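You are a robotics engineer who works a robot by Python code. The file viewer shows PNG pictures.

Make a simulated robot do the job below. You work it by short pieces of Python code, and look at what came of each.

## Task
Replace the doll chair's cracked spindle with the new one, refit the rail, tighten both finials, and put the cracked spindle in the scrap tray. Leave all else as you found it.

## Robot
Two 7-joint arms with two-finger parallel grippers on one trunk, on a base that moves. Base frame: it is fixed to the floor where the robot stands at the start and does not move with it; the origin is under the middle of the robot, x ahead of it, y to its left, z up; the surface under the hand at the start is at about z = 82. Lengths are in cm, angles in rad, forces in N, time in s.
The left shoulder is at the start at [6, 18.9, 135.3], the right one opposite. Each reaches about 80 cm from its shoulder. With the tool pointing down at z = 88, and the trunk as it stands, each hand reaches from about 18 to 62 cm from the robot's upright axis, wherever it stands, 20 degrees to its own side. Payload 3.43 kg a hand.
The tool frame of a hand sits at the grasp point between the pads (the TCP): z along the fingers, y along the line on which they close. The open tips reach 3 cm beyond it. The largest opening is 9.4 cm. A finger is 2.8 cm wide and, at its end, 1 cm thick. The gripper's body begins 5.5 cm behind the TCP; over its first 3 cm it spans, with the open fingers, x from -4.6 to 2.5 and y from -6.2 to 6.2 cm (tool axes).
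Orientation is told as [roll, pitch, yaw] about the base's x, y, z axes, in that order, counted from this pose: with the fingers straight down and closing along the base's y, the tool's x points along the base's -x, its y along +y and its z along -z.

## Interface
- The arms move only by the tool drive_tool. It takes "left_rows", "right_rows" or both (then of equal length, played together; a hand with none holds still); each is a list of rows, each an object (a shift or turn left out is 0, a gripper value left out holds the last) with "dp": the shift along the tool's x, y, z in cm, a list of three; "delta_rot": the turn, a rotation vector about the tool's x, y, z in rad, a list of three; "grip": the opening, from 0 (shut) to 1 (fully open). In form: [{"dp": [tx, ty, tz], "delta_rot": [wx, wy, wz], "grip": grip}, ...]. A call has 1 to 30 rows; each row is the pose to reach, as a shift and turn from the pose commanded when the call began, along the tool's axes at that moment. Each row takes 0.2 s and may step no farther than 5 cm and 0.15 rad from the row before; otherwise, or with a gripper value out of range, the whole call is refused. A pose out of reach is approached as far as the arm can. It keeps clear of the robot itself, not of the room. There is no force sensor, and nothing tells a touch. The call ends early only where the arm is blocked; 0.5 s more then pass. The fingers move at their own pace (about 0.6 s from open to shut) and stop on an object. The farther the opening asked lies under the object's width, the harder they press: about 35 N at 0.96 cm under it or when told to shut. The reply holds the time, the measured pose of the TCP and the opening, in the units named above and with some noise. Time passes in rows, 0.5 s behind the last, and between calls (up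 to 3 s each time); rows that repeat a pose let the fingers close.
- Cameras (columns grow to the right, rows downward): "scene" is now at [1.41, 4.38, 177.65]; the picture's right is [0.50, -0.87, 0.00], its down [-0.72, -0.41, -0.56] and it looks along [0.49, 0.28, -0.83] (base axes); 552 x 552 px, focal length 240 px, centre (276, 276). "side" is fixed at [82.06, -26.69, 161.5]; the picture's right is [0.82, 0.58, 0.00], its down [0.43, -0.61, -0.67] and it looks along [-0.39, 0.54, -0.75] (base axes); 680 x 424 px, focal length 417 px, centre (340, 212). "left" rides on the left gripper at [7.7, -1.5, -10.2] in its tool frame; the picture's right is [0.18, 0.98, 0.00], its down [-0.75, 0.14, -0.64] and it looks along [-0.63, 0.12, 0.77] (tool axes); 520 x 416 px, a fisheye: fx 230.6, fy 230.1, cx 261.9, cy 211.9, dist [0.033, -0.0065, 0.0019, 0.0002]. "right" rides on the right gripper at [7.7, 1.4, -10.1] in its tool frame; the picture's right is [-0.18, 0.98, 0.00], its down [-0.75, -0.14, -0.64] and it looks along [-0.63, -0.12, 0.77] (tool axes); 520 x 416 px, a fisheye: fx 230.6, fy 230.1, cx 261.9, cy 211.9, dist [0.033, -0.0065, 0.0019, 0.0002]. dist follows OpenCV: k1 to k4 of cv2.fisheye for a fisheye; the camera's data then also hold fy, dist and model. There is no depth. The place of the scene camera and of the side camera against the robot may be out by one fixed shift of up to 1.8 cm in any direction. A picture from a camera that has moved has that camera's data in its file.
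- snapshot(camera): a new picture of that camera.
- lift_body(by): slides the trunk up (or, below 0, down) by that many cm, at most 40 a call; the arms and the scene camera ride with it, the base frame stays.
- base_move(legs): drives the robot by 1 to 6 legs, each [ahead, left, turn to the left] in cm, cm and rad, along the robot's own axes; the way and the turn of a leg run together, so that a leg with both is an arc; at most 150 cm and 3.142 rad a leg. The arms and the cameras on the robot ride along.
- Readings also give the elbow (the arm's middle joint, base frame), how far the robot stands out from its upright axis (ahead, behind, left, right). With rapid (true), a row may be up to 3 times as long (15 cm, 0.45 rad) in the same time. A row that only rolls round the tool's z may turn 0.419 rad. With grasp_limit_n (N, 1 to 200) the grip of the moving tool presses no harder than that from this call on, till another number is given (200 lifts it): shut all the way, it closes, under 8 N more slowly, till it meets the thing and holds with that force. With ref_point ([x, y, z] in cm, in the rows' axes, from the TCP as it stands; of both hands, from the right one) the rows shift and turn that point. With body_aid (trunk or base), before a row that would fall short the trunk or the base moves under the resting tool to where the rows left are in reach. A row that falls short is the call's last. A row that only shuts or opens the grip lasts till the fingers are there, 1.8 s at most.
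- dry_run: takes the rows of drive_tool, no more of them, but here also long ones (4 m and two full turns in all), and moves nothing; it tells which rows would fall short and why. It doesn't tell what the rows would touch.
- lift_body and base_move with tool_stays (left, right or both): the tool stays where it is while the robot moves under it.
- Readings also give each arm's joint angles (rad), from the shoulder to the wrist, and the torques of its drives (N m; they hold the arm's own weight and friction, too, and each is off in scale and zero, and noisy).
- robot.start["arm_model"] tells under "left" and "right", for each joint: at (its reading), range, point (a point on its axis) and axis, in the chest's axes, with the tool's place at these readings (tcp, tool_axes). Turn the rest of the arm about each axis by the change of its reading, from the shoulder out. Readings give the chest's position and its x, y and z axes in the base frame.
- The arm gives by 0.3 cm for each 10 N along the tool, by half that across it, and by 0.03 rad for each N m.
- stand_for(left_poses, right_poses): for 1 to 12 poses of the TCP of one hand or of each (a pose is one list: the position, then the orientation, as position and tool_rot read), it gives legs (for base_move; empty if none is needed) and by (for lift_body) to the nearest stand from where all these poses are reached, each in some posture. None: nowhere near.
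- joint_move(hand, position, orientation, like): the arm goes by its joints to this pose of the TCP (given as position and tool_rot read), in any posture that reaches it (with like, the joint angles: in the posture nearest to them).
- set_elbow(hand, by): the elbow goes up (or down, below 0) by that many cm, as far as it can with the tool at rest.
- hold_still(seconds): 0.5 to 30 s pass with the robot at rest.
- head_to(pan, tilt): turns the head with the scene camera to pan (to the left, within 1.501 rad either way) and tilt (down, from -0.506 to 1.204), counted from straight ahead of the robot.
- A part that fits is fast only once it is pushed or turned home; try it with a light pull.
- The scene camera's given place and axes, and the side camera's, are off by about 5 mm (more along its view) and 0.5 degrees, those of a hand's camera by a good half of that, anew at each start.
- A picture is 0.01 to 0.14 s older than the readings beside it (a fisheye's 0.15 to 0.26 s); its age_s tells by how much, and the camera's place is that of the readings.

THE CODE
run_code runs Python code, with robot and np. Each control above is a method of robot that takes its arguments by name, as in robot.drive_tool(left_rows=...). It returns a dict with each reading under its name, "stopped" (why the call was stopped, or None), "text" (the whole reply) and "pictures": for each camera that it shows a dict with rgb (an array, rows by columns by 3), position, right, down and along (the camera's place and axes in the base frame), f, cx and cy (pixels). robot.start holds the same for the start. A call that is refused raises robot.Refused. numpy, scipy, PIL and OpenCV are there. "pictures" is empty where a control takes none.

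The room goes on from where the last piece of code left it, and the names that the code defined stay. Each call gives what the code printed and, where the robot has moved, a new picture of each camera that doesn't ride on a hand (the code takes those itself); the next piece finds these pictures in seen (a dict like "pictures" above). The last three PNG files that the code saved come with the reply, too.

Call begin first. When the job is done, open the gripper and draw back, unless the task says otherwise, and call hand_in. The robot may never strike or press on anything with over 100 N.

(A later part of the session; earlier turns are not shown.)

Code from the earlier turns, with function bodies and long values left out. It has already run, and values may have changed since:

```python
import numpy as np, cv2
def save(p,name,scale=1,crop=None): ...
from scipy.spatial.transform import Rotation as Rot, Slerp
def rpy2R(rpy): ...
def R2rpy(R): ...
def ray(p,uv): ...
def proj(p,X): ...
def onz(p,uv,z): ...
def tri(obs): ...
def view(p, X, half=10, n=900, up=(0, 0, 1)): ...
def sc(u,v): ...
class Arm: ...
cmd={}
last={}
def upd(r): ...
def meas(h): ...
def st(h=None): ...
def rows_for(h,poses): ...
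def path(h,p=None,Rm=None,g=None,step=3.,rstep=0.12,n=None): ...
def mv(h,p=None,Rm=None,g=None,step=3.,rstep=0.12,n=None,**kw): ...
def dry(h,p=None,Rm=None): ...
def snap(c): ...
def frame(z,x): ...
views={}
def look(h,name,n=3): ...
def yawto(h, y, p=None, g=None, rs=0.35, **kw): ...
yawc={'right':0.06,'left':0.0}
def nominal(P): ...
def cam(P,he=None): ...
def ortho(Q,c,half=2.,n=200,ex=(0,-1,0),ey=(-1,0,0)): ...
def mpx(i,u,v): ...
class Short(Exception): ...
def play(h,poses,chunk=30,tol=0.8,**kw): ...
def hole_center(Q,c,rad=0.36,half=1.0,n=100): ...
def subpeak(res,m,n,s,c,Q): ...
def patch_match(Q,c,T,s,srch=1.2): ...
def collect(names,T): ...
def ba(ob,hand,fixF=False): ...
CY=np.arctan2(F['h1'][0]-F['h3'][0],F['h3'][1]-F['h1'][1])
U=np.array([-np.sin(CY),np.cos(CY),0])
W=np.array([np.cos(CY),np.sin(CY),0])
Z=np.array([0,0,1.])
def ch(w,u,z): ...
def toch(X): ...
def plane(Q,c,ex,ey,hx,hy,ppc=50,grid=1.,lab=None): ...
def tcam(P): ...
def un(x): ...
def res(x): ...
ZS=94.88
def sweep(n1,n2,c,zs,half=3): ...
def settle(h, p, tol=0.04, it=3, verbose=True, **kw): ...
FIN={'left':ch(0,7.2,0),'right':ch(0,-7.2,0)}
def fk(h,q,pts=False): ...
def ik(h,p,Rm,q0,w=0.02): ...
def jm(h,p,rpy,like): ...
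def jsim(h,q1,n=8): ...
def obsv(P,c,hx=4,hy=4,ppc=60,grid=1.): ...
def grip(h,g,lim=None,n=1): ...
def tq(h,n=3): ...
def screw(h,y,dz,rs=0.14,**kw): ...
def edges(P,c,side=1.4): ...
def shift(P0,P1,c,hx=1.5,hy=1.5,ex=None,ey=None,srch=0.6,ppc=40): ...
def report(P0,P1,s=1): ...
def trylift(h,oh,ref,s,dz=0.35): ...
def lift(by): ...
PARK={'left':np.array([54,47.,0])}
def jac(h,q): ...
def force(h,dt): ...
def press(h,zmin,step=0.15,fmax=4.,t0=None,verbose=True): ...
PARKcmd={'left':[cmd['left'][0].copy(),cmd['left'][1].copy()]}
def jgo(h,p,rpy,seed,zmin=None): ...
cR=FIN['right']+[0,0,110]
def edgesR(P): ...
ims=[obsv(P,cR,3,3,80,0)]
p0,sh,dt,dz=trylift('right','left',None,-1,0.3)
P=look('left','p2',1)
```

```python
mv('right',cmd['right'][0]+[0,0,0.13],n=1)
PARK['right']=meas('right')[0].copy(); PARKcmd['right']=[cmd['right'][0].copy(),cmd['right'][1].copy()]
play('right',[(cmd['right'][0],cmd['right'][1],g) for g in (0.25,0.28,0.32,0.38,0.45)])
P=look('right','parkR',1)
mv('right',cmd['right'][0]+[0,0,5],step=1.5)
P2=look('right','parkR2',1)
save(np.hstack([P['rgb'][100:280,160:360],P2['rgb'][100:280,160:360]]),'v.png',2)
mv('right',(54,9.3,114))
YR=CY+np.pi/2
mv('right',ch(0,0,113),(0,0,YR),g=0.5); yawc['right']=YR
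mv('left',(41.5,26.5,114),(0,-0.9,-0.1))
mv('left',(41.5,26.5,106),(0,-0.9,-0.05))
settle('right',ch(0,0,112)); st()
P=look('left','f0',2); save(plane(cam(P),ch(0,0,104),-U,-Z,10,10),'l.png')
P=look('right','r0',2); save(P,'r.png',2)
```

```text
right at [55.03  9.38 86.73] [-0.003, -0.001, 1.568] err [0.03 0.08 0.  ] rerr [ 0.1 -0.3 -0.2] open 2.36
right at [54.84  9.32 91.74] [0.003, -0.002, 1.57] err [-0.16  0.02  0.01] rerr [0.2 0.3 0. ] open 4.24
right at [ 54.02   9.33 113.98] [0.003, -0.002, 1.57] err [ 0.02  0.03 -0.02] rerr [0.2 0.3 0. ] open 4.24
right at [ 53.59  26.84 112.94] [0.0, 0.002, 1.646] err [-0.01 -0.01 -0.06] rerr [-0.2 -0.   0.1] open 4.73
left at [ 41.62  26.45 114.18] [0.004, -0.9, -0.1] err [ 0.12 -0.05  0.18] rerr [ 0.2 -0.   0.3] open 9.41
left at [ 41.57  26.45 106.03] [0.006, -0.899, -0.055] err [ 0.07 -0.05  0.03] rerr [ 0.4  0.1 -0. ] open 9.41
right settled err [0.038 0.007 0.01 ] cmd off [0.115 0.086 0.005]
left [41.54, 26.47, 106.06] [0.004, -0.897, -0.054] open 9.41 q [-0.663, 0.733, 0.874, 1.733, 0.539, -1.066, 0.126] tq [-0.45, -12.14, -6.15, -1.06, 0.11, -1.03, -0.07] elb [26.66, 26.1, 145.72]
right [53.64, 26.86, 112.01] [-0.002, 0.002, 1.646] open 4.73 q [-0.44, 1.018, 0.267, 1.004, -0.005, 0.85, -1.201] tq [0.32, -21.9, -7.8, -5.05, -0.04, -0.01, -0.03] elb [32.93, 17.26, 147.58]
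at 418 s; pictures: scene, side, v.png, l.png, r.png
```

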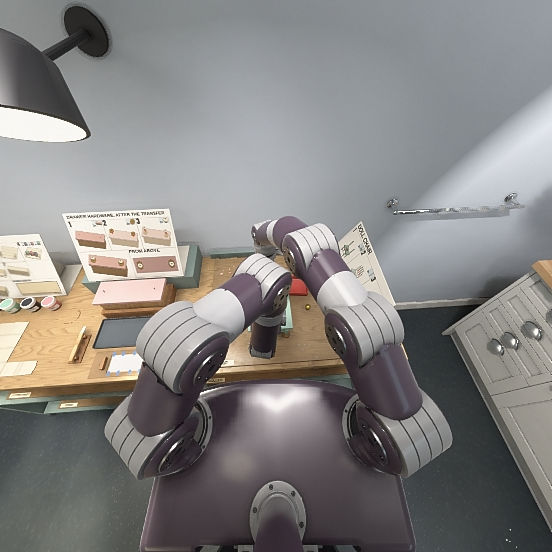

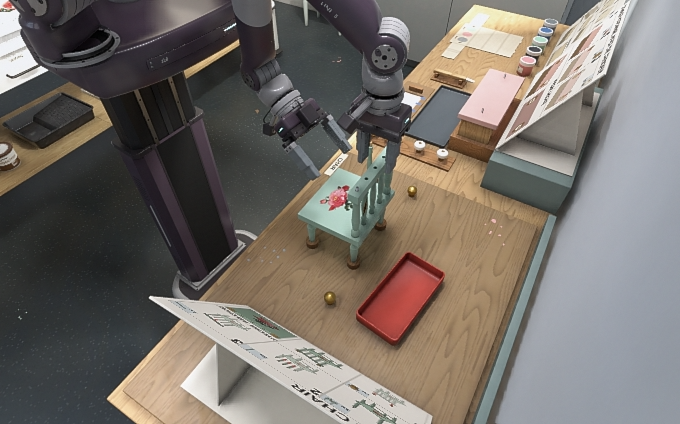

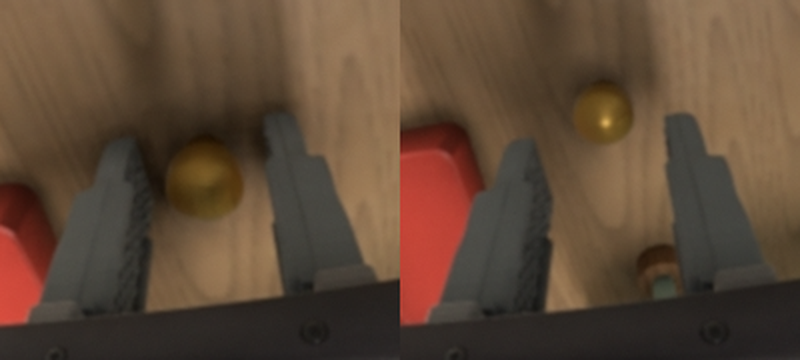

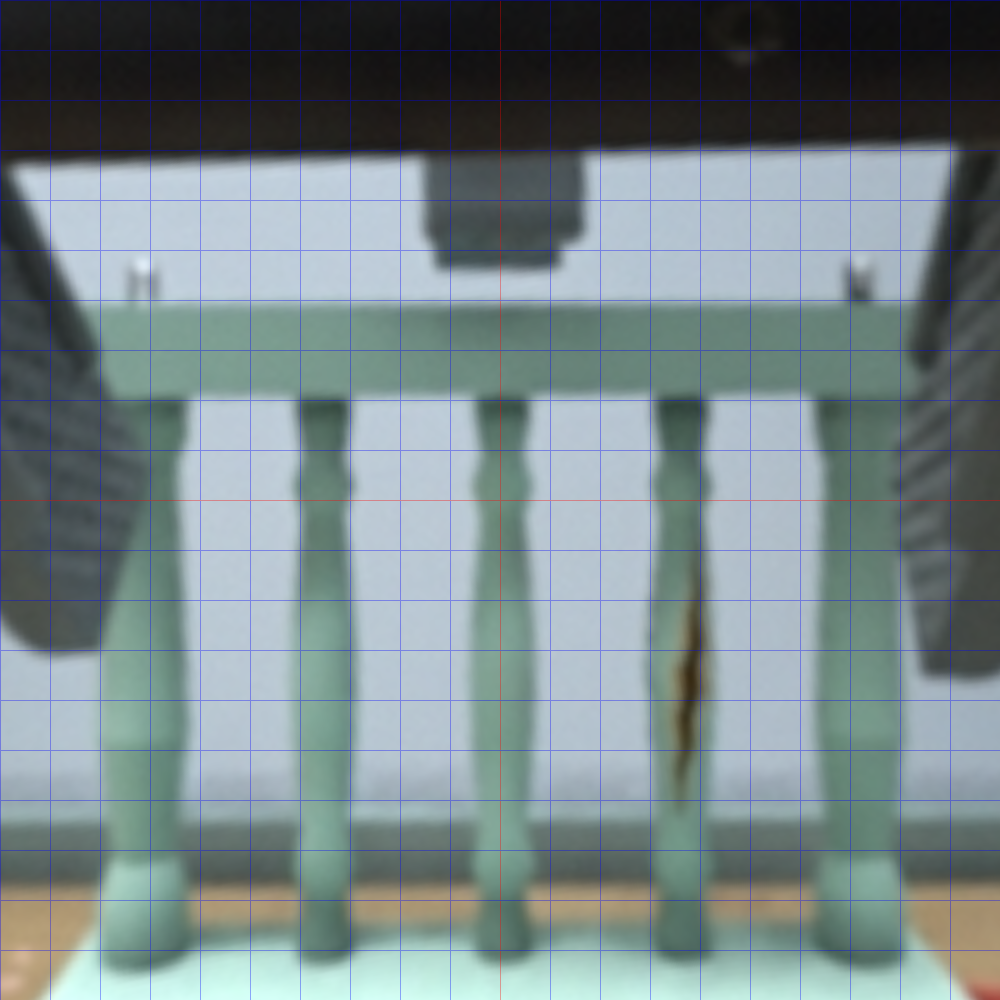

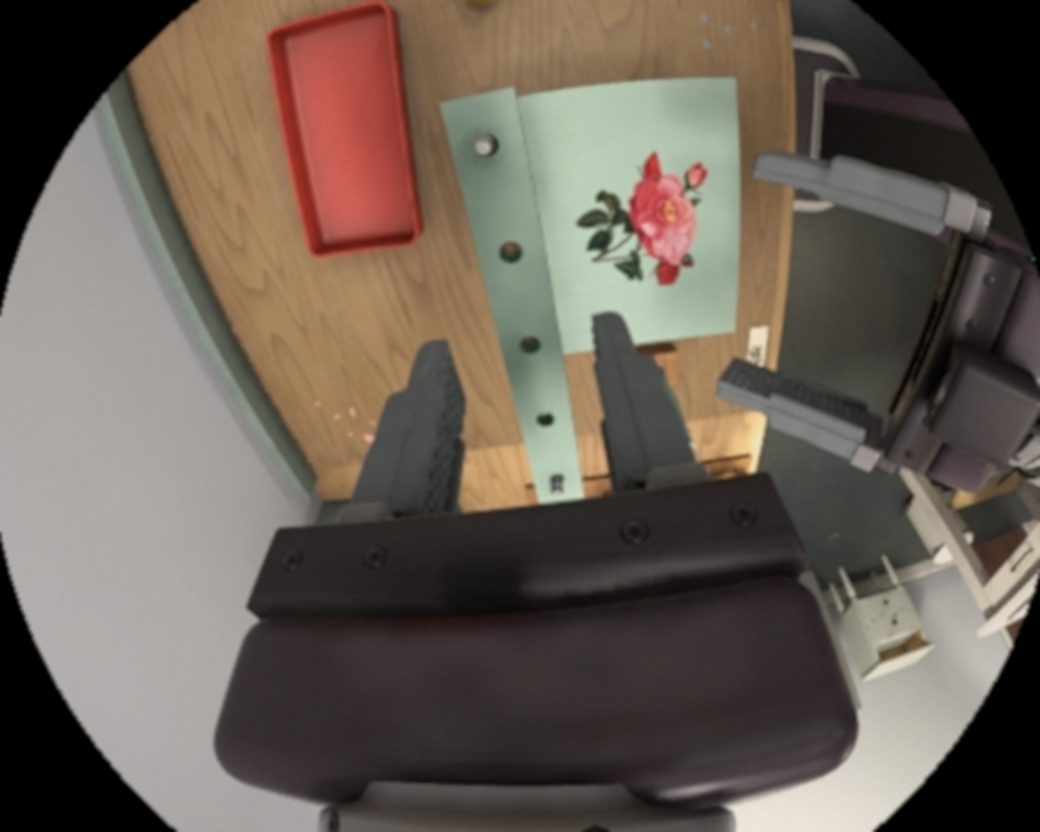

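```python
mv('right',cmd['right'][0]-[0,0,2.8],step=1)
settle('right',ch(0,0,109.22))
t0=tq('right',3)
grip('right',0,30)
print(force('right',tq('right',3)-t0))
P=look('right','rail_in',2); rail_cmd=[cmd['right'][0].copy(),cmd['right'][1].copy()]; print(P['tcp'],R2rpy(P['R']))
def pull(h,total,step=0.2,fmax=25,t0=None):
    for k in range(int(round(total/step))):
        play(h,path(h,cmd[h][0]+[0,0,step],n=1)); f=force(h,tq(h,2)-t0)
        print('cmd z %.2f'%cmd[h][0][2],last[h+'_position'],'F',np.round(f[:3],1),last[h+'_opening'])
        if abs(f[2])>fmax: break
pull('right',1.0,t0=t0)
P=look('left','f1',1); save(plane(cam(P),ch(0,0,104),-U,-Z,10,10),'l.png')
```

```text
right at [ 53.62  26.94 109.08] [0.0, 0.002, 1.646] err [-0.1   0.   -0.13] rerr [-0.2 -0.   0.1] open 4.73
right settled err [ 0.038 -0.023 -0.02 ] cmd off [0.103 0.007 0.089]
right opening 2.13 pos [53.66, 26.85, 109.21]
[-0.467 -0.083 -0.215  0.013  0.062 -0.004]
[ 53.67  26.85 109.21] [0.003 0.001 1.646]
cmd z 109.51 [53.7, 26.95, 109.5] F [-0.7  0.2 -1. ] 2.13
cmd z 109.71 [53.76, 26.81, 109.73] F [-0.8 -0.  -0.8] 2.13
cmd z 109.91 [53.6, 26.79, 109.82] F [-0.6 -0.  -1.1] 2.13
cmd z 110.11 [53.69, 26.92, 110.07] F [-0.5  0.1 -1.2] 2.13
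cmd z 110.31 [53.71, 26.87, 110.36] F [-0.6 -0.5 -1. ] 2.13
at 435 s; pictures: scene, side, l.png
```

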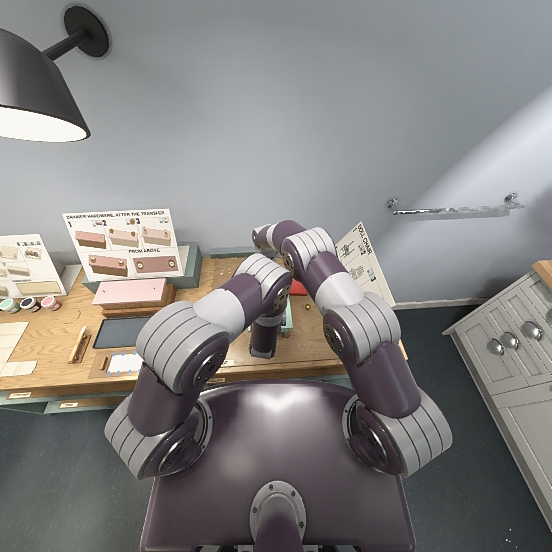

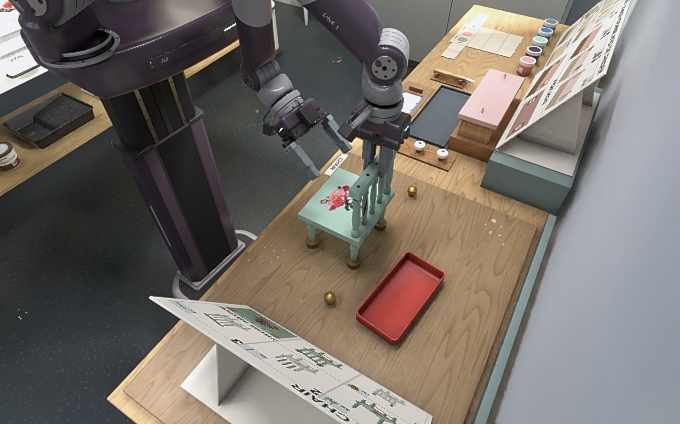

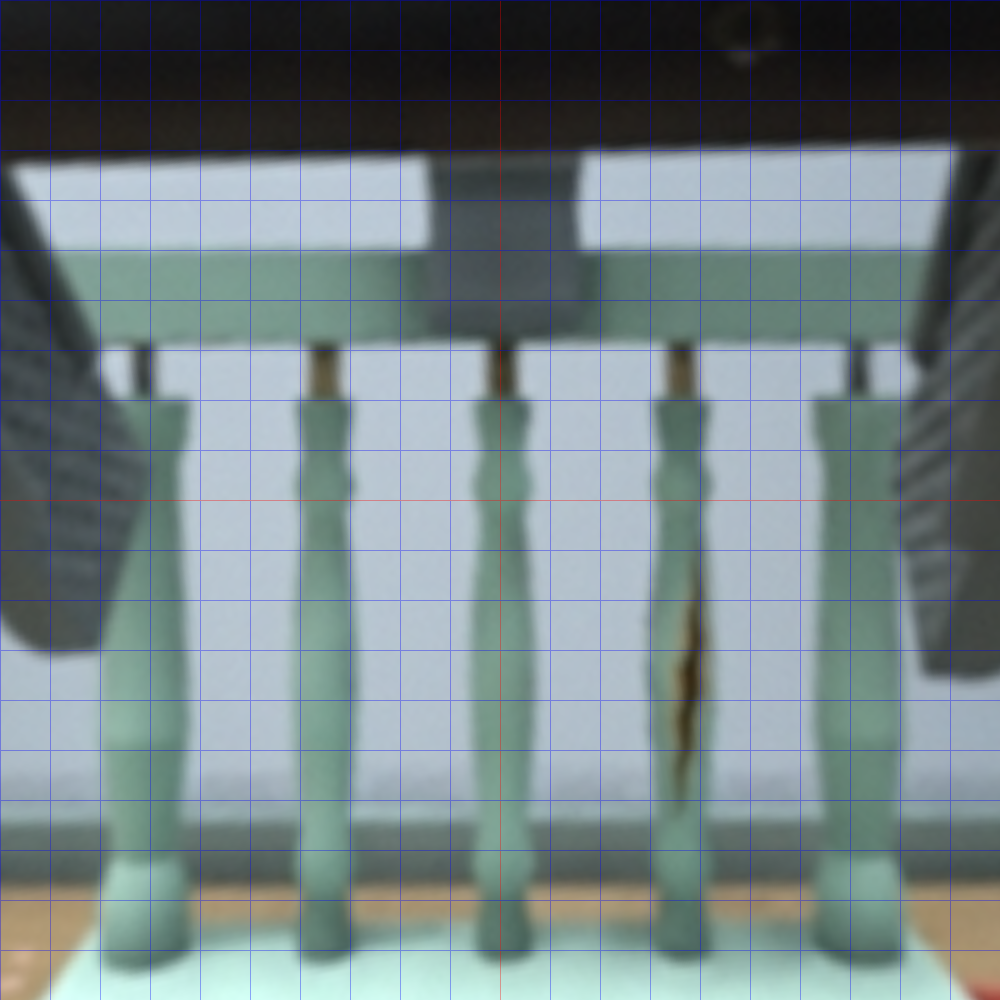

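```python
mv('right',cmd['right'][0]+[0,0,1.2],n=6); print(force('right',tq('right',2)-t0))
mv('right',cmd['right'][0]+[0,0,1.2],n=6); print(force('right',tq('right',2)-t0))
P=look('left','f2',1); save(plane(cam(P),ch(0,0,104),-U,-Z,10,10),'l.png')
P=look('right','rail_in2',1)
```

```text
right at [ 53.8   26.69 111.57] [0.004, 0.001, 1.644] err [ 0.1  -0.17  0.06] rerr [-0.1  0.4 -0.1] open 2.13
[-0.794 -0.326 -0.459  0.091  0.005 -0.017]
right at [ 53.83  26.89 112.68] [0.003, 0.001, 1.644] err [ 0.13  0.03 -0.03] rerr [-0.1  0.3 -0.1] open 2.13
[ 0.196 -0.048 -0.578  0.011  0.038 -0.025]
at 442 s; pictures: scene, side, l.png
```

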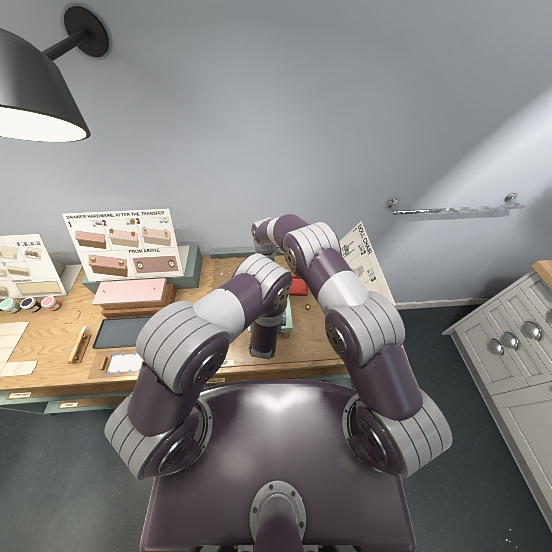

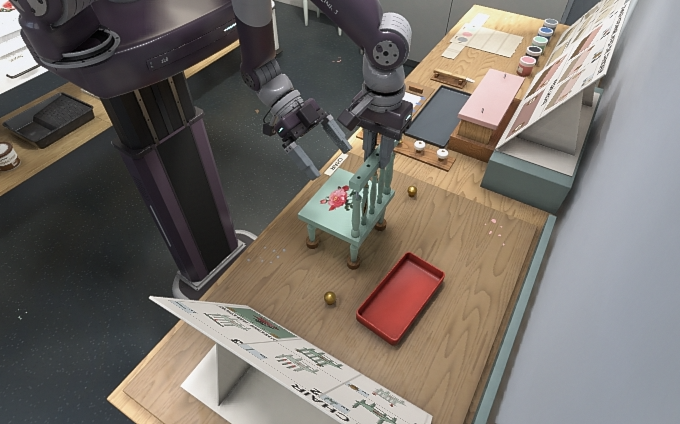

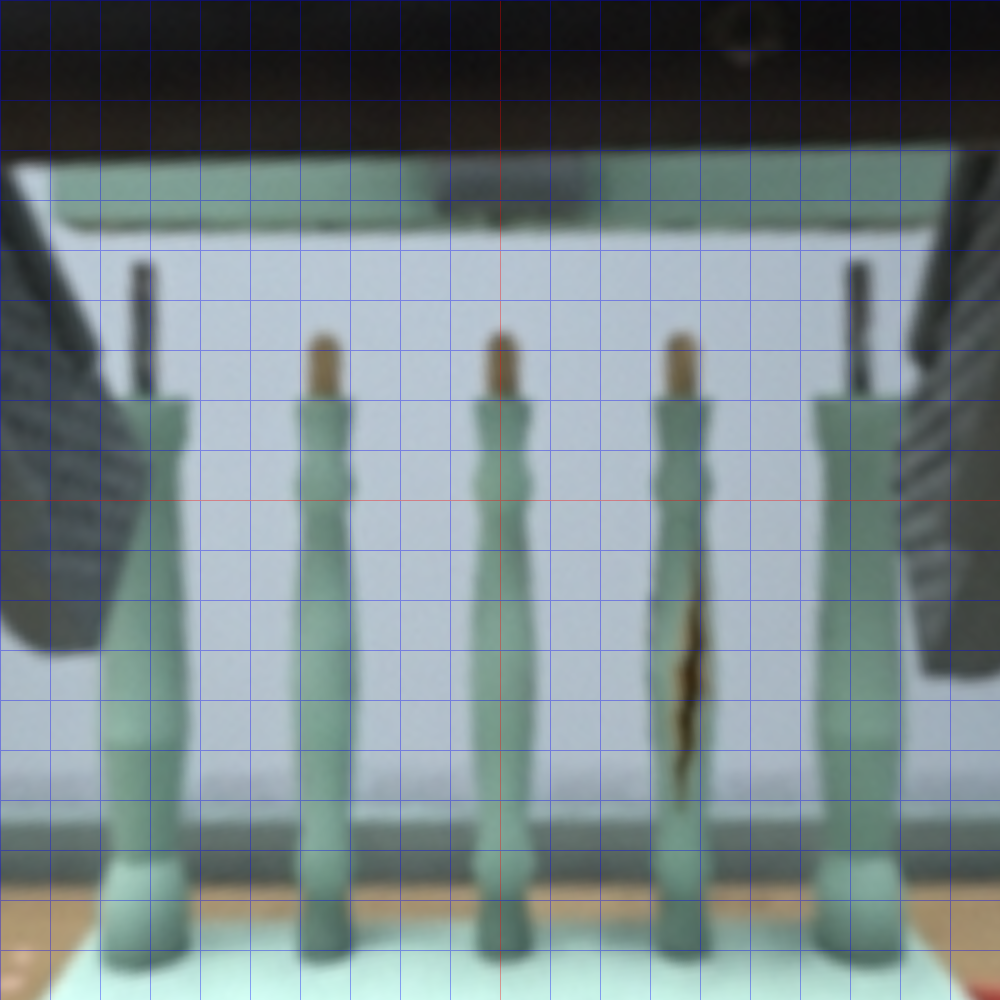

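```python
mv('right',cmd['right'][0]+[0,0,2])
mv('right',(51,5,114.5))
yawto('right',0.0,p=(46,6,114))
mv('right',(43,6.3,104)); mv('right',(43,6.3,88),step=2); mv('right',(43,6.3,86.7),step=0.5); st('right')
print(press('right',85.6,fmax=2))
save(look('right','x',1),'r.png',2)
```

```text
right at [ 53.74  26.95 114.78] [0.003, 0.001, 1.644] err [0.04 0.09 0.07] rerr [-0.1  0.3 -0.1] open 2.13
right at [ 50.93   4.88 114.48] [0.003, 0.001, 1.644] err [-0.07 -0.12 -0.02] rerr [-0.1  0.3 -0.1] open 2.13
right at [ 42.98   6.17 104.2 ] [0.003, 0.001, 0.005] err [-0.02 -0.13  0.2 ] rerr [0.3 0.1 0.5] open 2.13
right at [42.98  6.18 87.91] [0.003, 0.001, 0.005] err [-0.02 -0.12 -0.09] rerr [0.3 0.1 0.5] open 2.13
right at [42.9   6.32 86.66] [0.003, 0.001, 0.005] err [-0.1   0.02 -0.04] rerr [0.3 0.1 0.5] open 2.13
right [42.9, 6.32, 86.66] [0.003, 0.001, 0.005] open 2.13 q [-0.047, 1.321, 0.606, 1.054, 0.019, 0.159, 0.026] tq [0.34, -19.03, -4.75, -1.01, 0.04, 0.0, -0.02] elb [34.81, 5.85, 133.35]
cmd z 86.55 [42.91, 6.24, 86.63] F [ 0.2 -0.4  0. ] 2.13
cmd z 86.40 [42.95, 6.26, 86.48] F [-0.3 -0.4  0.4] 2.13
cmd z 86.25 [42.89, 6.2, 86.32] F [-0.2 -0.4  2.4] 2.13
True
at 459 s; pictures: scene, side, r.png
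```

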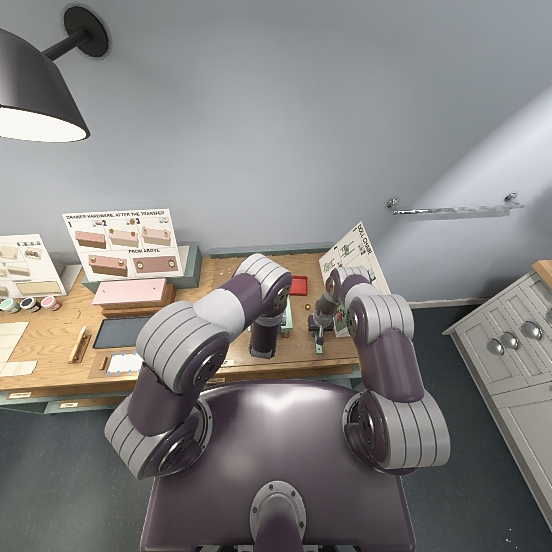

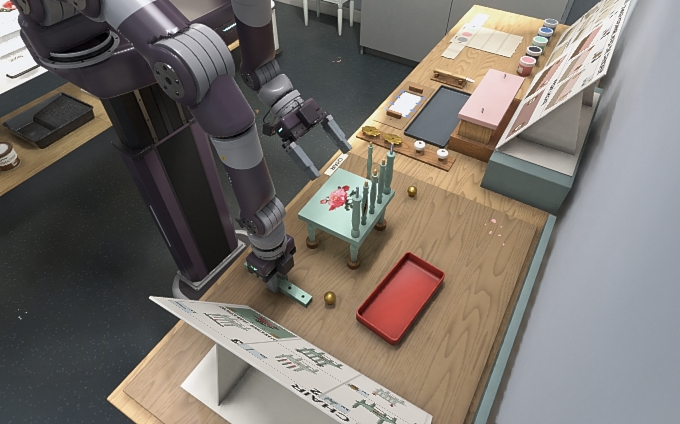

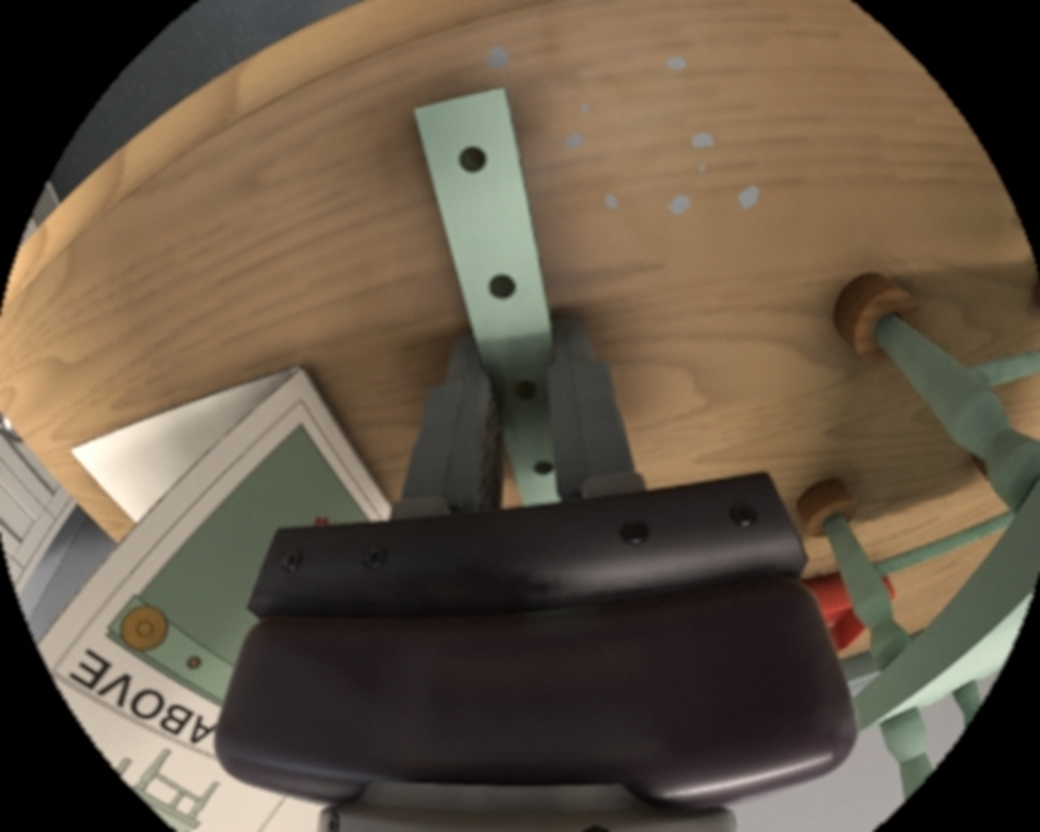

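```python
mv('right',cmd['right'][0]+[0,0,0.05],n=1)
PARK['rail']=meas('right')[0].copy(); PARKcmd['rail']=[cmd['right'][0].copy(),cmd['right'][1].copy()]
play('right',[(cmd['right'][0],cmd['right'][1],g) for g in (0.23,0.27,0.32,0.4)])
P=look('right','parkRail',1)
mv('right',cmd['right'][0]+[0,0,5],step=1.5)
mv('right',(44,6.3,106)); mv('right',(50,8,114)); yawto('right',YR)
mv('right',ch(0,-3.6,113.5),(0,0,YR),g=0.36)
mv('right',ch(0,-3.6,111),step=1); settle('right',ch(0,-3.6,110.8))
P=look('right','cr0',2); save(P,'r.png',2)
P=look('left','f3',1); save(plane(cam(P),ch(0,0,104),-U,-Z,10,10,35),'l.png')
```

```text
right at [42.98  6.25 86.28] [0.003, 0.001, 0.005] err [-0.02 -0.05 -0.02] rerr [0.3 0.1 0.5] open 2.13
right at [42.84  6.21 91.3 ] [0.005, 0.004, -0.004] err [-0.16 -0.09  0.  ] rerr [ 0.5  0.4 -0.4] open 3.76
right at [ 44.     6.32 105.86] [0.005, 0.002, -0.004] err [ 0.    0.02 -0.14] rerr [ 0.5  0.2 -0.4] open 3.76
right at [ 50.32   8.11 114.11] [0.004, 0.004, -0.004] err [0.32 0.11 0.11] rerr [ 0.4  0.4 -0.4] open 3.76
right at [ 53.92  23.28 113.34] [0.003, -0.001, 1.641] err [ 0.05  0.02 -0.16] rerr [ 0.1  0.3 -0.4] open 3.35
right at [ 54.02  23.24 110.92] [0.003, -0.002, 1.641] err [ 0.15 -0.02 -0.08] rerr [ 0.2  0.3 -0.4] open 3.35
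right settled err [-0.    -0.053  0.   ] cmd off [-0.022 -0.076 -0.052]
at 475 s; pictures: scene, side, r.png, l.png
```

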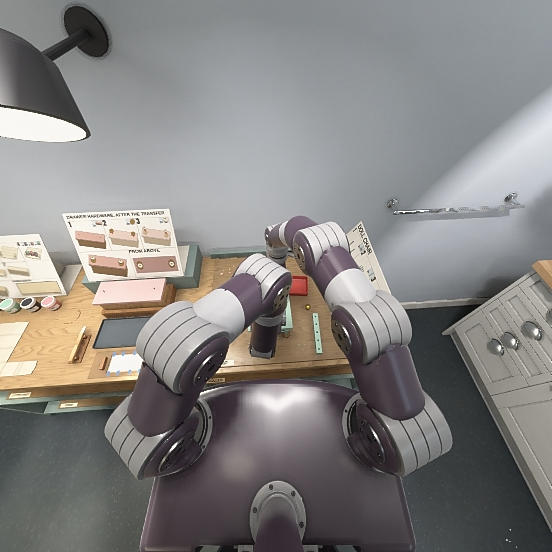

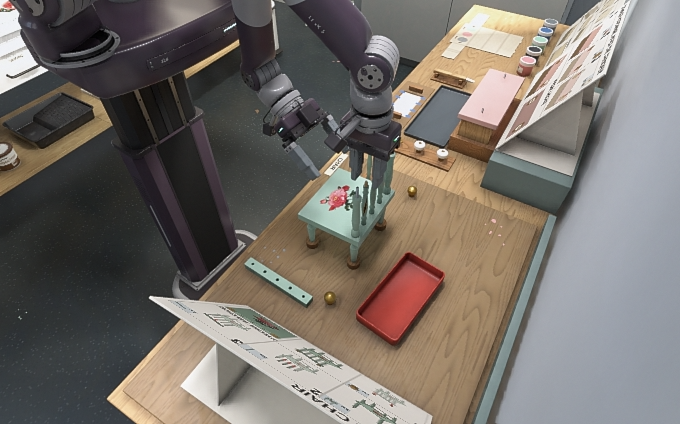

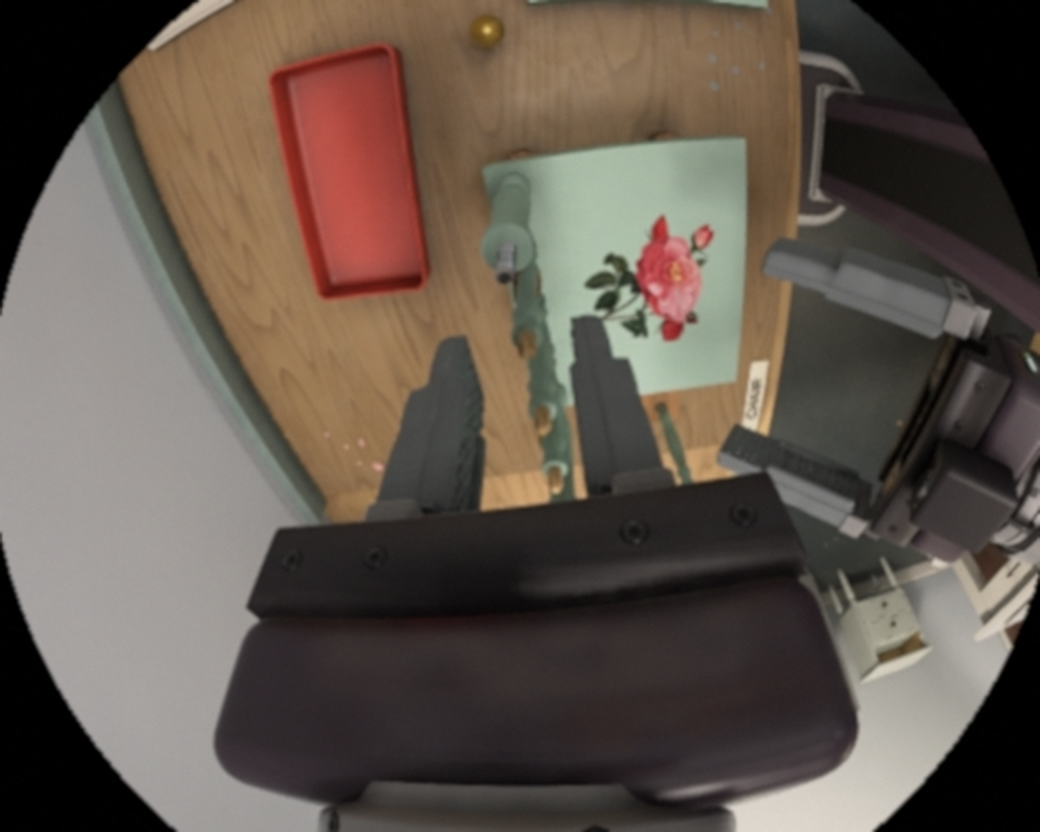

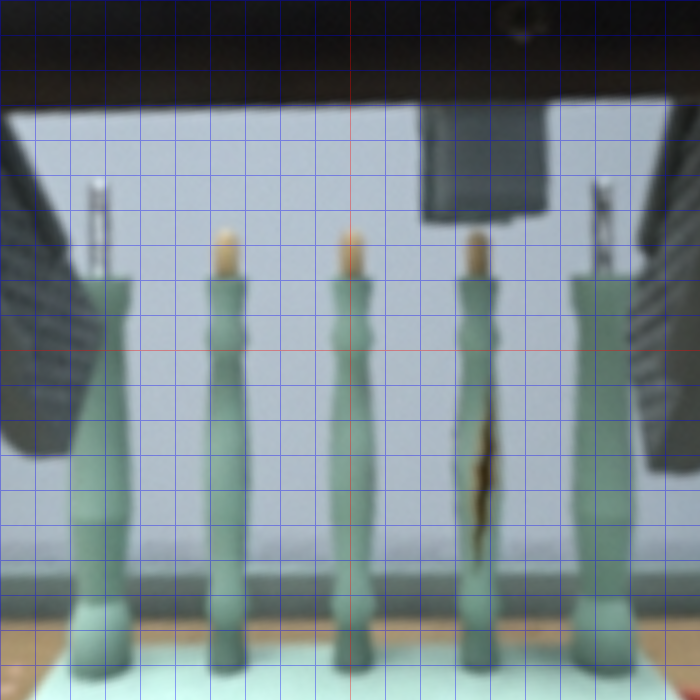

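```python
mv('right',cmd['right'][0]-[0,0,4.5],step=1); settle('right',ch(0,-3.6,106.3))
t0=tq('right',3)
grip('right',0,20); print(force('right',tq('right',2)-t0))
cr_in=look('right','cr_in',2); print(cr_in['tcp'])
pull('right',1.5,0.25,t0=t0)
P=look('left','f4',1); save(plane(cam(P),ch(0,0,102),-U,-Z,10,10,45),'l.png')
```

```text
right at [ 53.78  23.2  106.27] [0.002, -0.001, 1.646] err [-0.07  0.01  0.02] rerr [0.1 0.2 0.1] open 3.35
right settled err [-0.17  -0.093 -0.055] cmd off [-0.112 -0.062 -0.057]
right opening 1.12 pos [53.74, 23.17, 106.24]
[ 0.487  0.264  0.383 -0.058  0.098  0.006]
[ 53.74  23.17 106.24]
cmd z 106.49 [53.89, 23.18, 106.49] F [0.8 0.3 0.4] 1.12
cmd z 106.74 [53.77, 23.18, 106.69] F [1.3 0.1 0.3] 1.12
cmd z 106.99 [53.78, 23.24, 106.86] F [ 1.5  0.1 -0.1] 1.12
cmd z 107.24 [53.81, 23.19, 107.17] F [0.4 0.2 0.4] 1.12
cmd z 107.49 [53.86, 23.26, 107.44] F [0.7 0.  0.2] 1.12
cmd z 107.74 [53.8, 23.29, 107.66] F [ 0.4 -0.1  0. ] 1.12
at 496 s; pictures: scene, side, l.png
```

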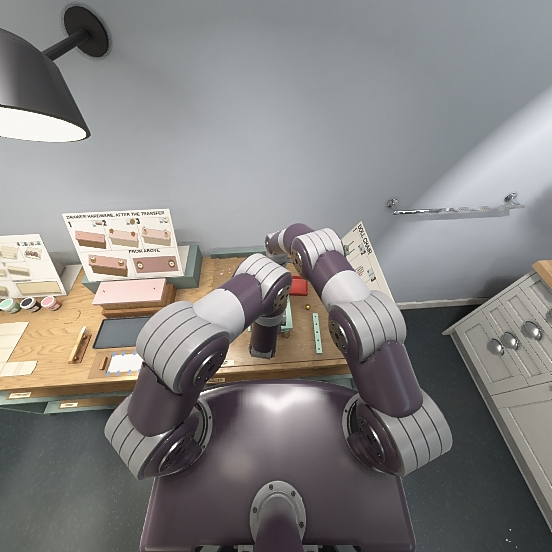

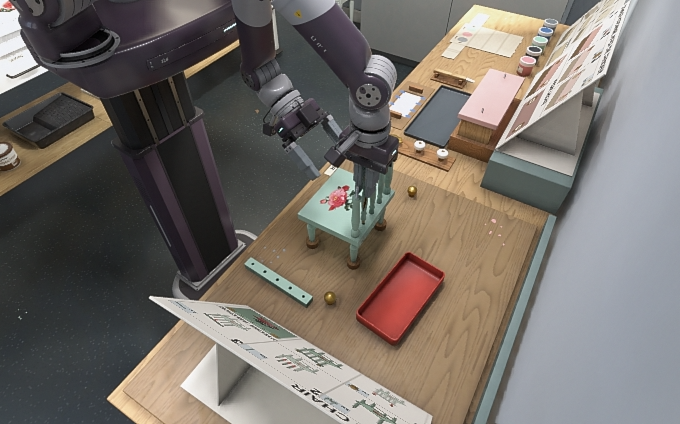

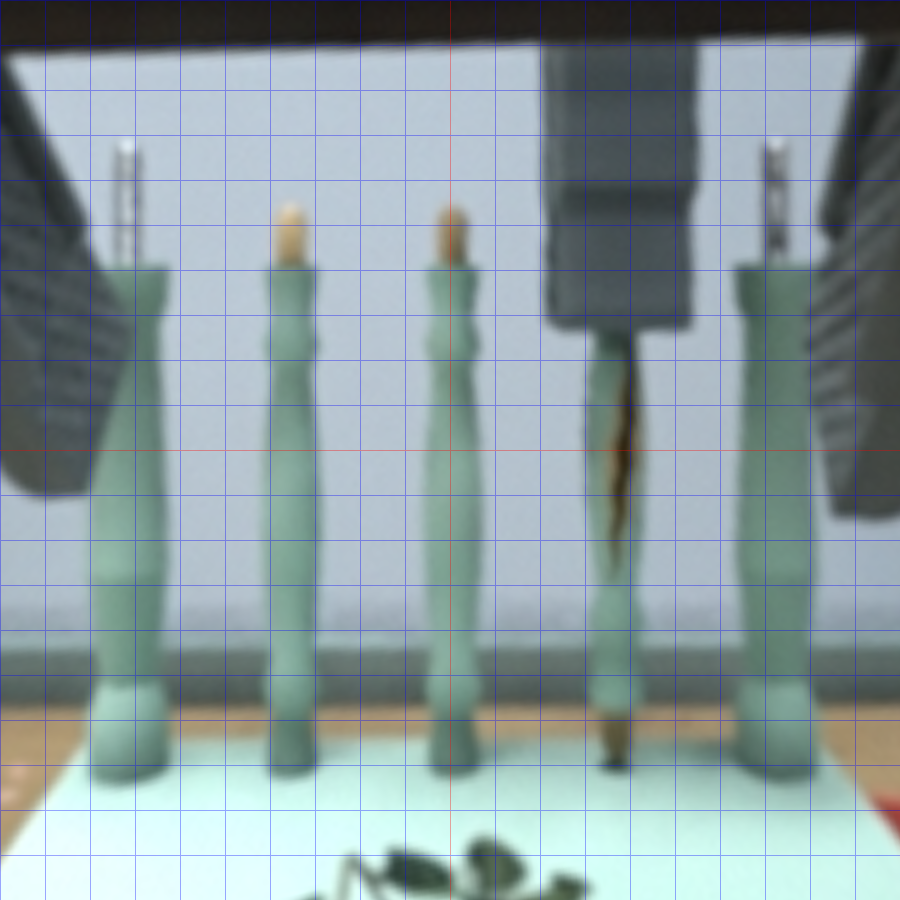

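```python
mv('right',cmd['right'][0]+[0,0,2.0],n=5)
Pc=look('right','cr_up',2); print(Pc['tcp'])
P=look('left','f5',2); save(plane(cam(P),ch(0,-3.6,97),-U,-Z,4,4,100),'l.png')
save(Pc,'r.png',4,(200,90,330,230))
mv('left',(40,30,112),(0,-0.9,-0.1)); mv('left',(46,44,119),(0,-0.9,0.04))
mv('right',cmd['right'][0]-5*W+[0,0,1],step=1.5)
mv('right',(45,8,112))
```

```text
right at [ 53.7   23.19 109.81] [0.003, -0.001, 1.645] err [-0.06 -0.01  0.07] rerr [ 0.1  0.3 -0. ] open 1.12
[ 53.71  23.18 109.79]
left at [ 40.21  30.03 112.01] [0.0, -0.895, -0.1] err [0.21 0.03 0.01] rerr [ 0.   0.5 -0. ] open 9.41
left at [ 46.04  44.17 119.  ] [-0.007, -0.902, 0.045] err [0.04 0.17 0.  ] rerr [-0.4 -0.2 -0. ] open 9.41
right at [ 48.7   23.03 110.79] [0.002, -0.001, 1.643] err [-0.07  0.2   0.05] rerr [ 0.1  0.2 -0.2] open 1.12
right at [ 44.96   8.16 111.92] [0.002, -0.001, 1.643] err [-0.04  0.16 -0.08] rerr [ 0.1  0.2 -0.2] open 1.12
at 506 s; pictures: scene, side, l.png, r.png
```

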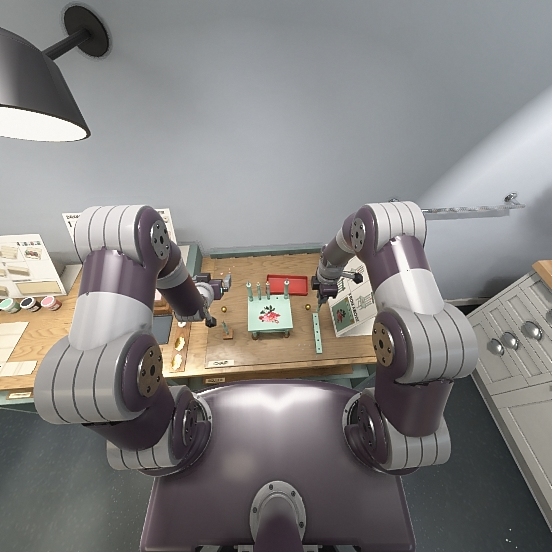

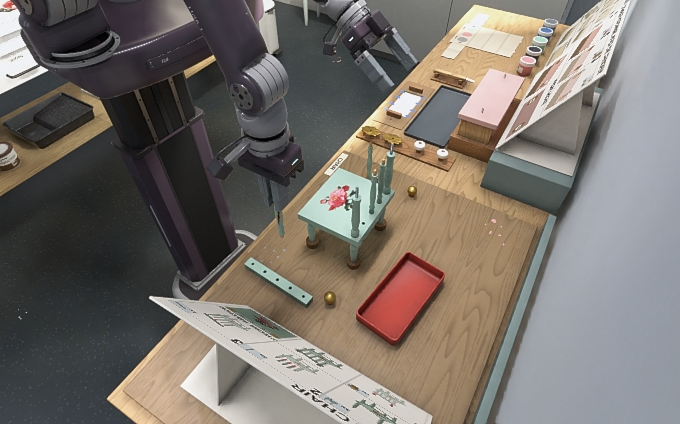

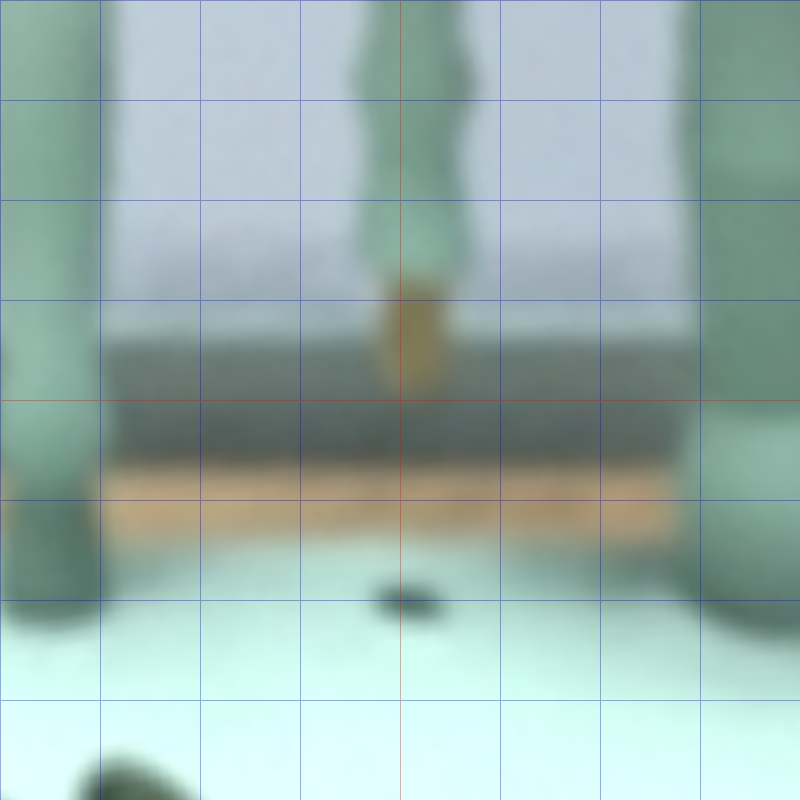

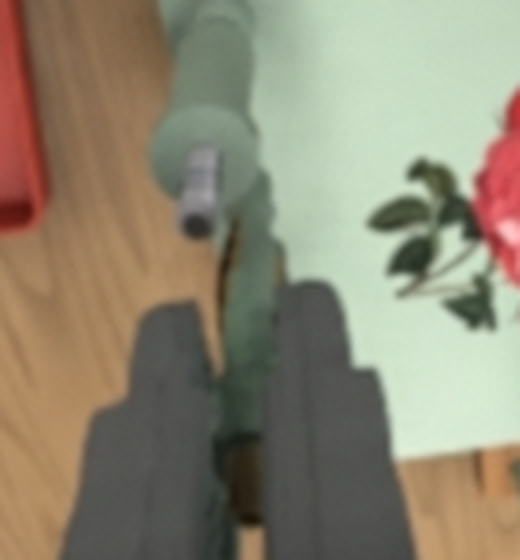

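```python
jgo('left',(46,44,119),(0,0,0.04),[0.04,0.5,0.3,1.8,0,0.55,0],114)
mv('left',(53,27,114),(0,0,0.07)); Ph=look('left','hole0',2)
mv('left',(46,43.9,114),(0,0,0.07))
mv('left',(46,43.9,103),(0,0,0.07),g=0.5); P1=look('left','n1',2)
YL=CY-np.pi/2
mv('left',(42.3,43.9,104)); yawto('left',YL); 
mv('left',(42.3,43.9,102)); P2=look('left','n2',2)
c=np.array([42.27,43.9,91.5])
save(np.hstack([obsv(P,c,3,8,55) for P in (P1,P2,views['o0'],views['x'] if False else views['s0'])]),'v.png')
save(plane(cam(Ph),ch(0,-3.6,ZS),-U,-W,3,2,100),'l.png'); st('left')
```

```text
left [ 0.045  0.546  0.277  1.734  0.001  0.585 -0.009] 0.0 box [ 45.741  43.91  116.489] [ 47.345  44.147 119.111]
jm err [ 0.   -0.07 -0.05]
left [46.0, 43.93, 118.95] [-0.002, 0.003, 0.038] open 9.41 q [0.04, 0.504, 0.346, 1.693, 0.002, 0.599, -0.007] tq [-0.25, -12.76, -8.85, -4.11, 0.1, -0.01, -0.13] elb [27.96, 43.04, 159.78]
left at [ 53.07  27.15 114.23] [-0.001, -0.001, 0.068] err [0.07 0.15 0.23] rerr [-0.1 -0.1 -0.2] open 9.41
left at [ 46.12  44.09 113.95] [-0.002, -0.002, 0.066] err [ 0.12  0.19 -0.05] rerr [-0.2 -0.2 -0.4] open 9.41
left at [ 45.96  43.92 103.06] [-0.001, 0.005, 0.065] err [-0.04  0.02  0.06] rerr [-0.1  0.5 -0.5] open 5.19
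left at [ 42.34  43.81 103.89] [-0.002, 0.002, 0.067] err [ 0.04 -0.09 -0.11] rerr [-0.2  0.2 -0.3] open 4.67
left at [ 42.46  43.95 102.09] [-0.007, -0.004, -1.46] err [0.16 0.05 0.09] rerr [-0.5  0.7  0.6] open 4.67
left [42.41, 43.94, 102.13] [-0.005, -0.001, -1.461] open 4.67 q [0.045, 0.817, 0.574, 1.562, 0.012, 0.192, -1.52] tq [-0.5, -13.77, -7.54, -2.09, -0.01, -0.04, -0.06] elb [33.59, 43.72, 148.41]
at 520 s; pictures: scene, side, v.png, l.png
```

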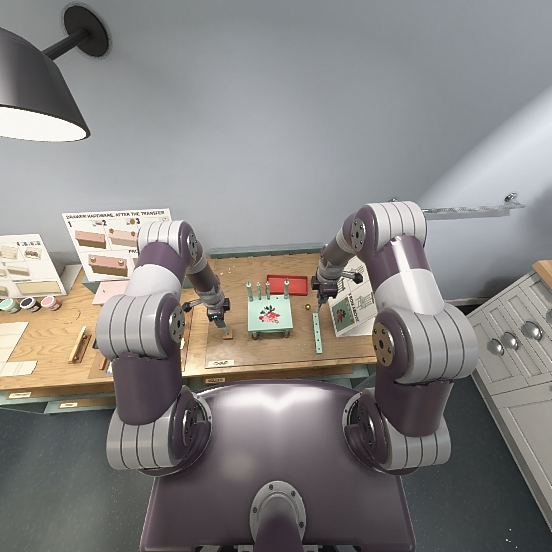

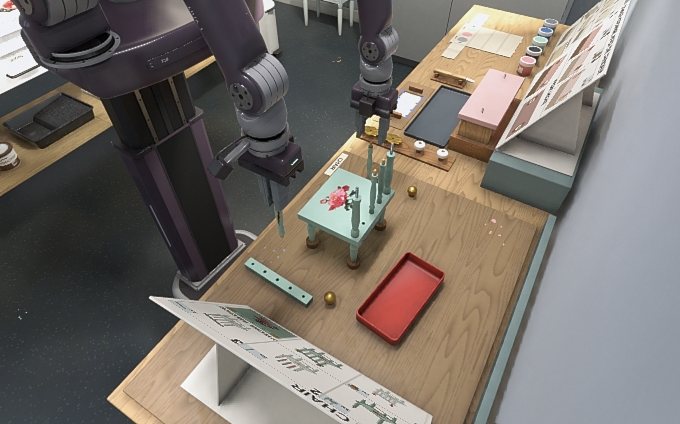

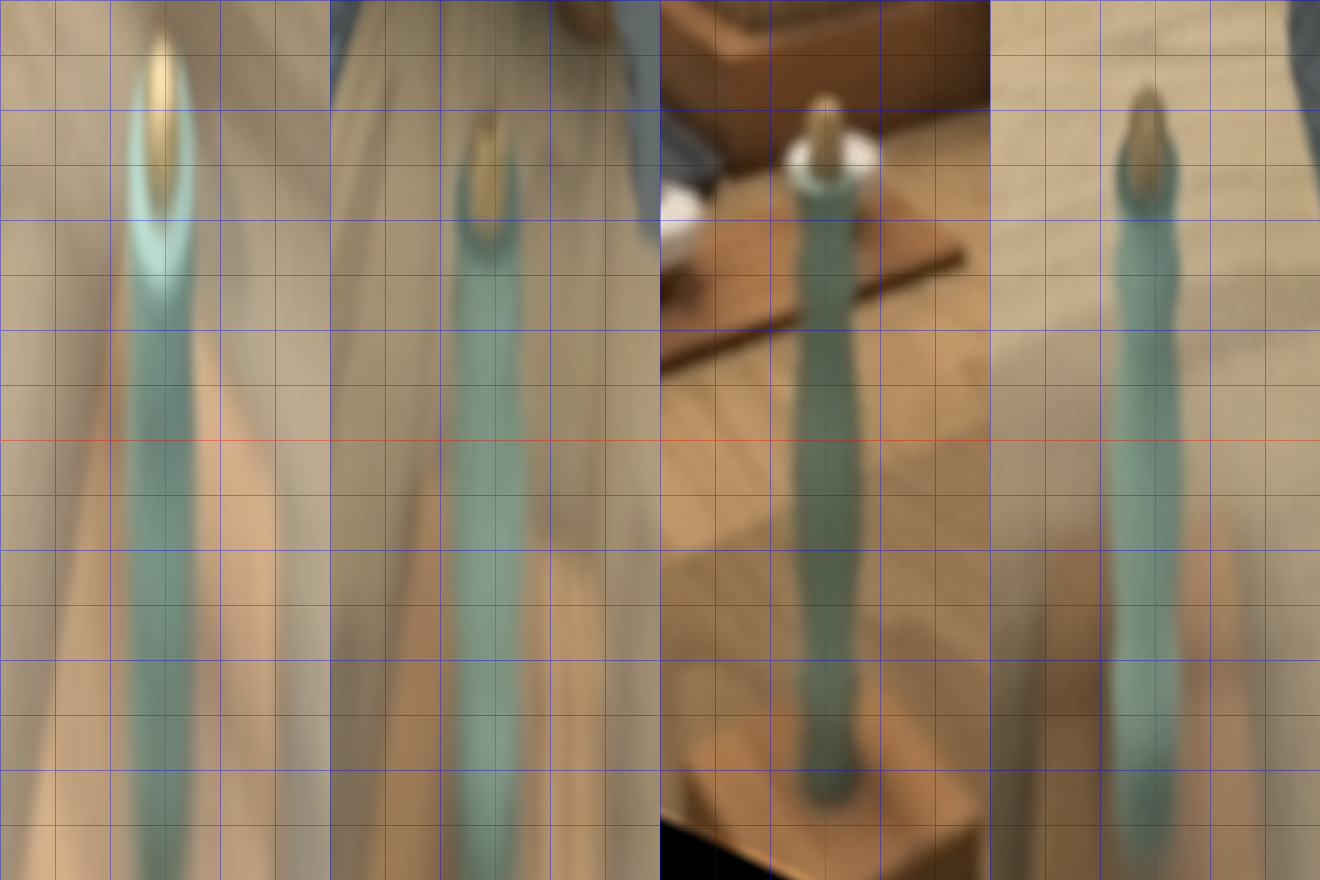

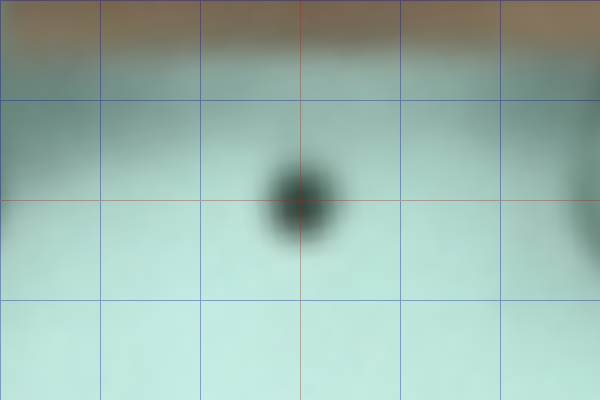

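```python
BLK=np.array([42.36,43.98,0])
def settle2(h,p,rpy,tol=0.07,it=4,gain=0.7):
    p=np.array(p,float); Rt=rpy2R(rpy) if np.shape(rpy)==(3,) else rpy
    for i in range(it):
        rs=[upd(robot.hold_still(seconds=0.5)).copy() for _ in range(2)]
        pm=np.mean([r[h+'_position'] for r in rs],0); Rm=meas(h)[1]
        e=p-pm; er=Rot.from_matrix(Rt@Rm.T).as_rotvec()
        if (np.linalg.norm(e)<tol and np.linalg.norm(er)<0.004) or i==it-1: break
        play(h,path(h,cmd[h][0]+e*gain,Rot.from_rotvec(er*gain).as_matrix()@cmd[h][1],n=1))
    print(h,'settled err',pm-p,'rerr',-er,'cmd off',cmd[h][0]-p)
    return pm
mv('left',BLK+[0,0,101.5],(0,0,YL),g=0.33); yawc['left']=YL
mv('left',BLK+[0,0,96.65],step=1); settle2('left',BLK+[0,0,96.65],(0,0,YL))
t0=tq('left',3)
grip('left',0,25); print(force('left',tq('left',2)-t0))
new_in=look('left','new_in',2); print(new_in['tcp'])
pull('left',1.5,0.5,t0=t0)
mv('left',cmd['left'][0]+[0,0,2.0],n=5)
P=look('left','new_up',2); save(P,'l.png',2)
```

```text
left at [ 42.38  44.   101.62] [-0.002, -0.004, -1.498] err [0.02 0.02 0.12] rerr [-0.4  0.2 -0.2] open 3.28
left at [42.25 43.91 96.77] [-0.004, -0.004, -1.498] err [-0.11 -0.07  0.12] rerr [-0.4  0.4 -0.2] open 3.07
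left settled err [ 0.005 -0.01  -0.015] rerr [0.005 0.004 0.008] cmd off [ 0.007  0.017 -0.031]
left opening 1.09 pos [42.42, 44.03, 96.68]
[ 0.294  0.377 -0.576 -0.031  0.059 -0.02 ]
[42.42 44.03 96.68]
cmd z 97.12 [42.42, 43.88, 97.07] F [ 0.3  0.  -0.4] 1.09
cmd z 97.62 [42.43, 44.07, 97.59] F [ 0.1  0.2 -0.3] 1.09
cmd z 98.12 [42.22, 43.95, 97.97] F [ 0.2  0.5 -0. ] 1.09
left at [ 42.41  43.91 100.12] [-0.003, 0.005, -1.488] err [ 0.04 -0.09  0.  ] rerr [0.3 0.2 0.5] open 1.09
at 540 s; pictures: scene, side, l.png
```

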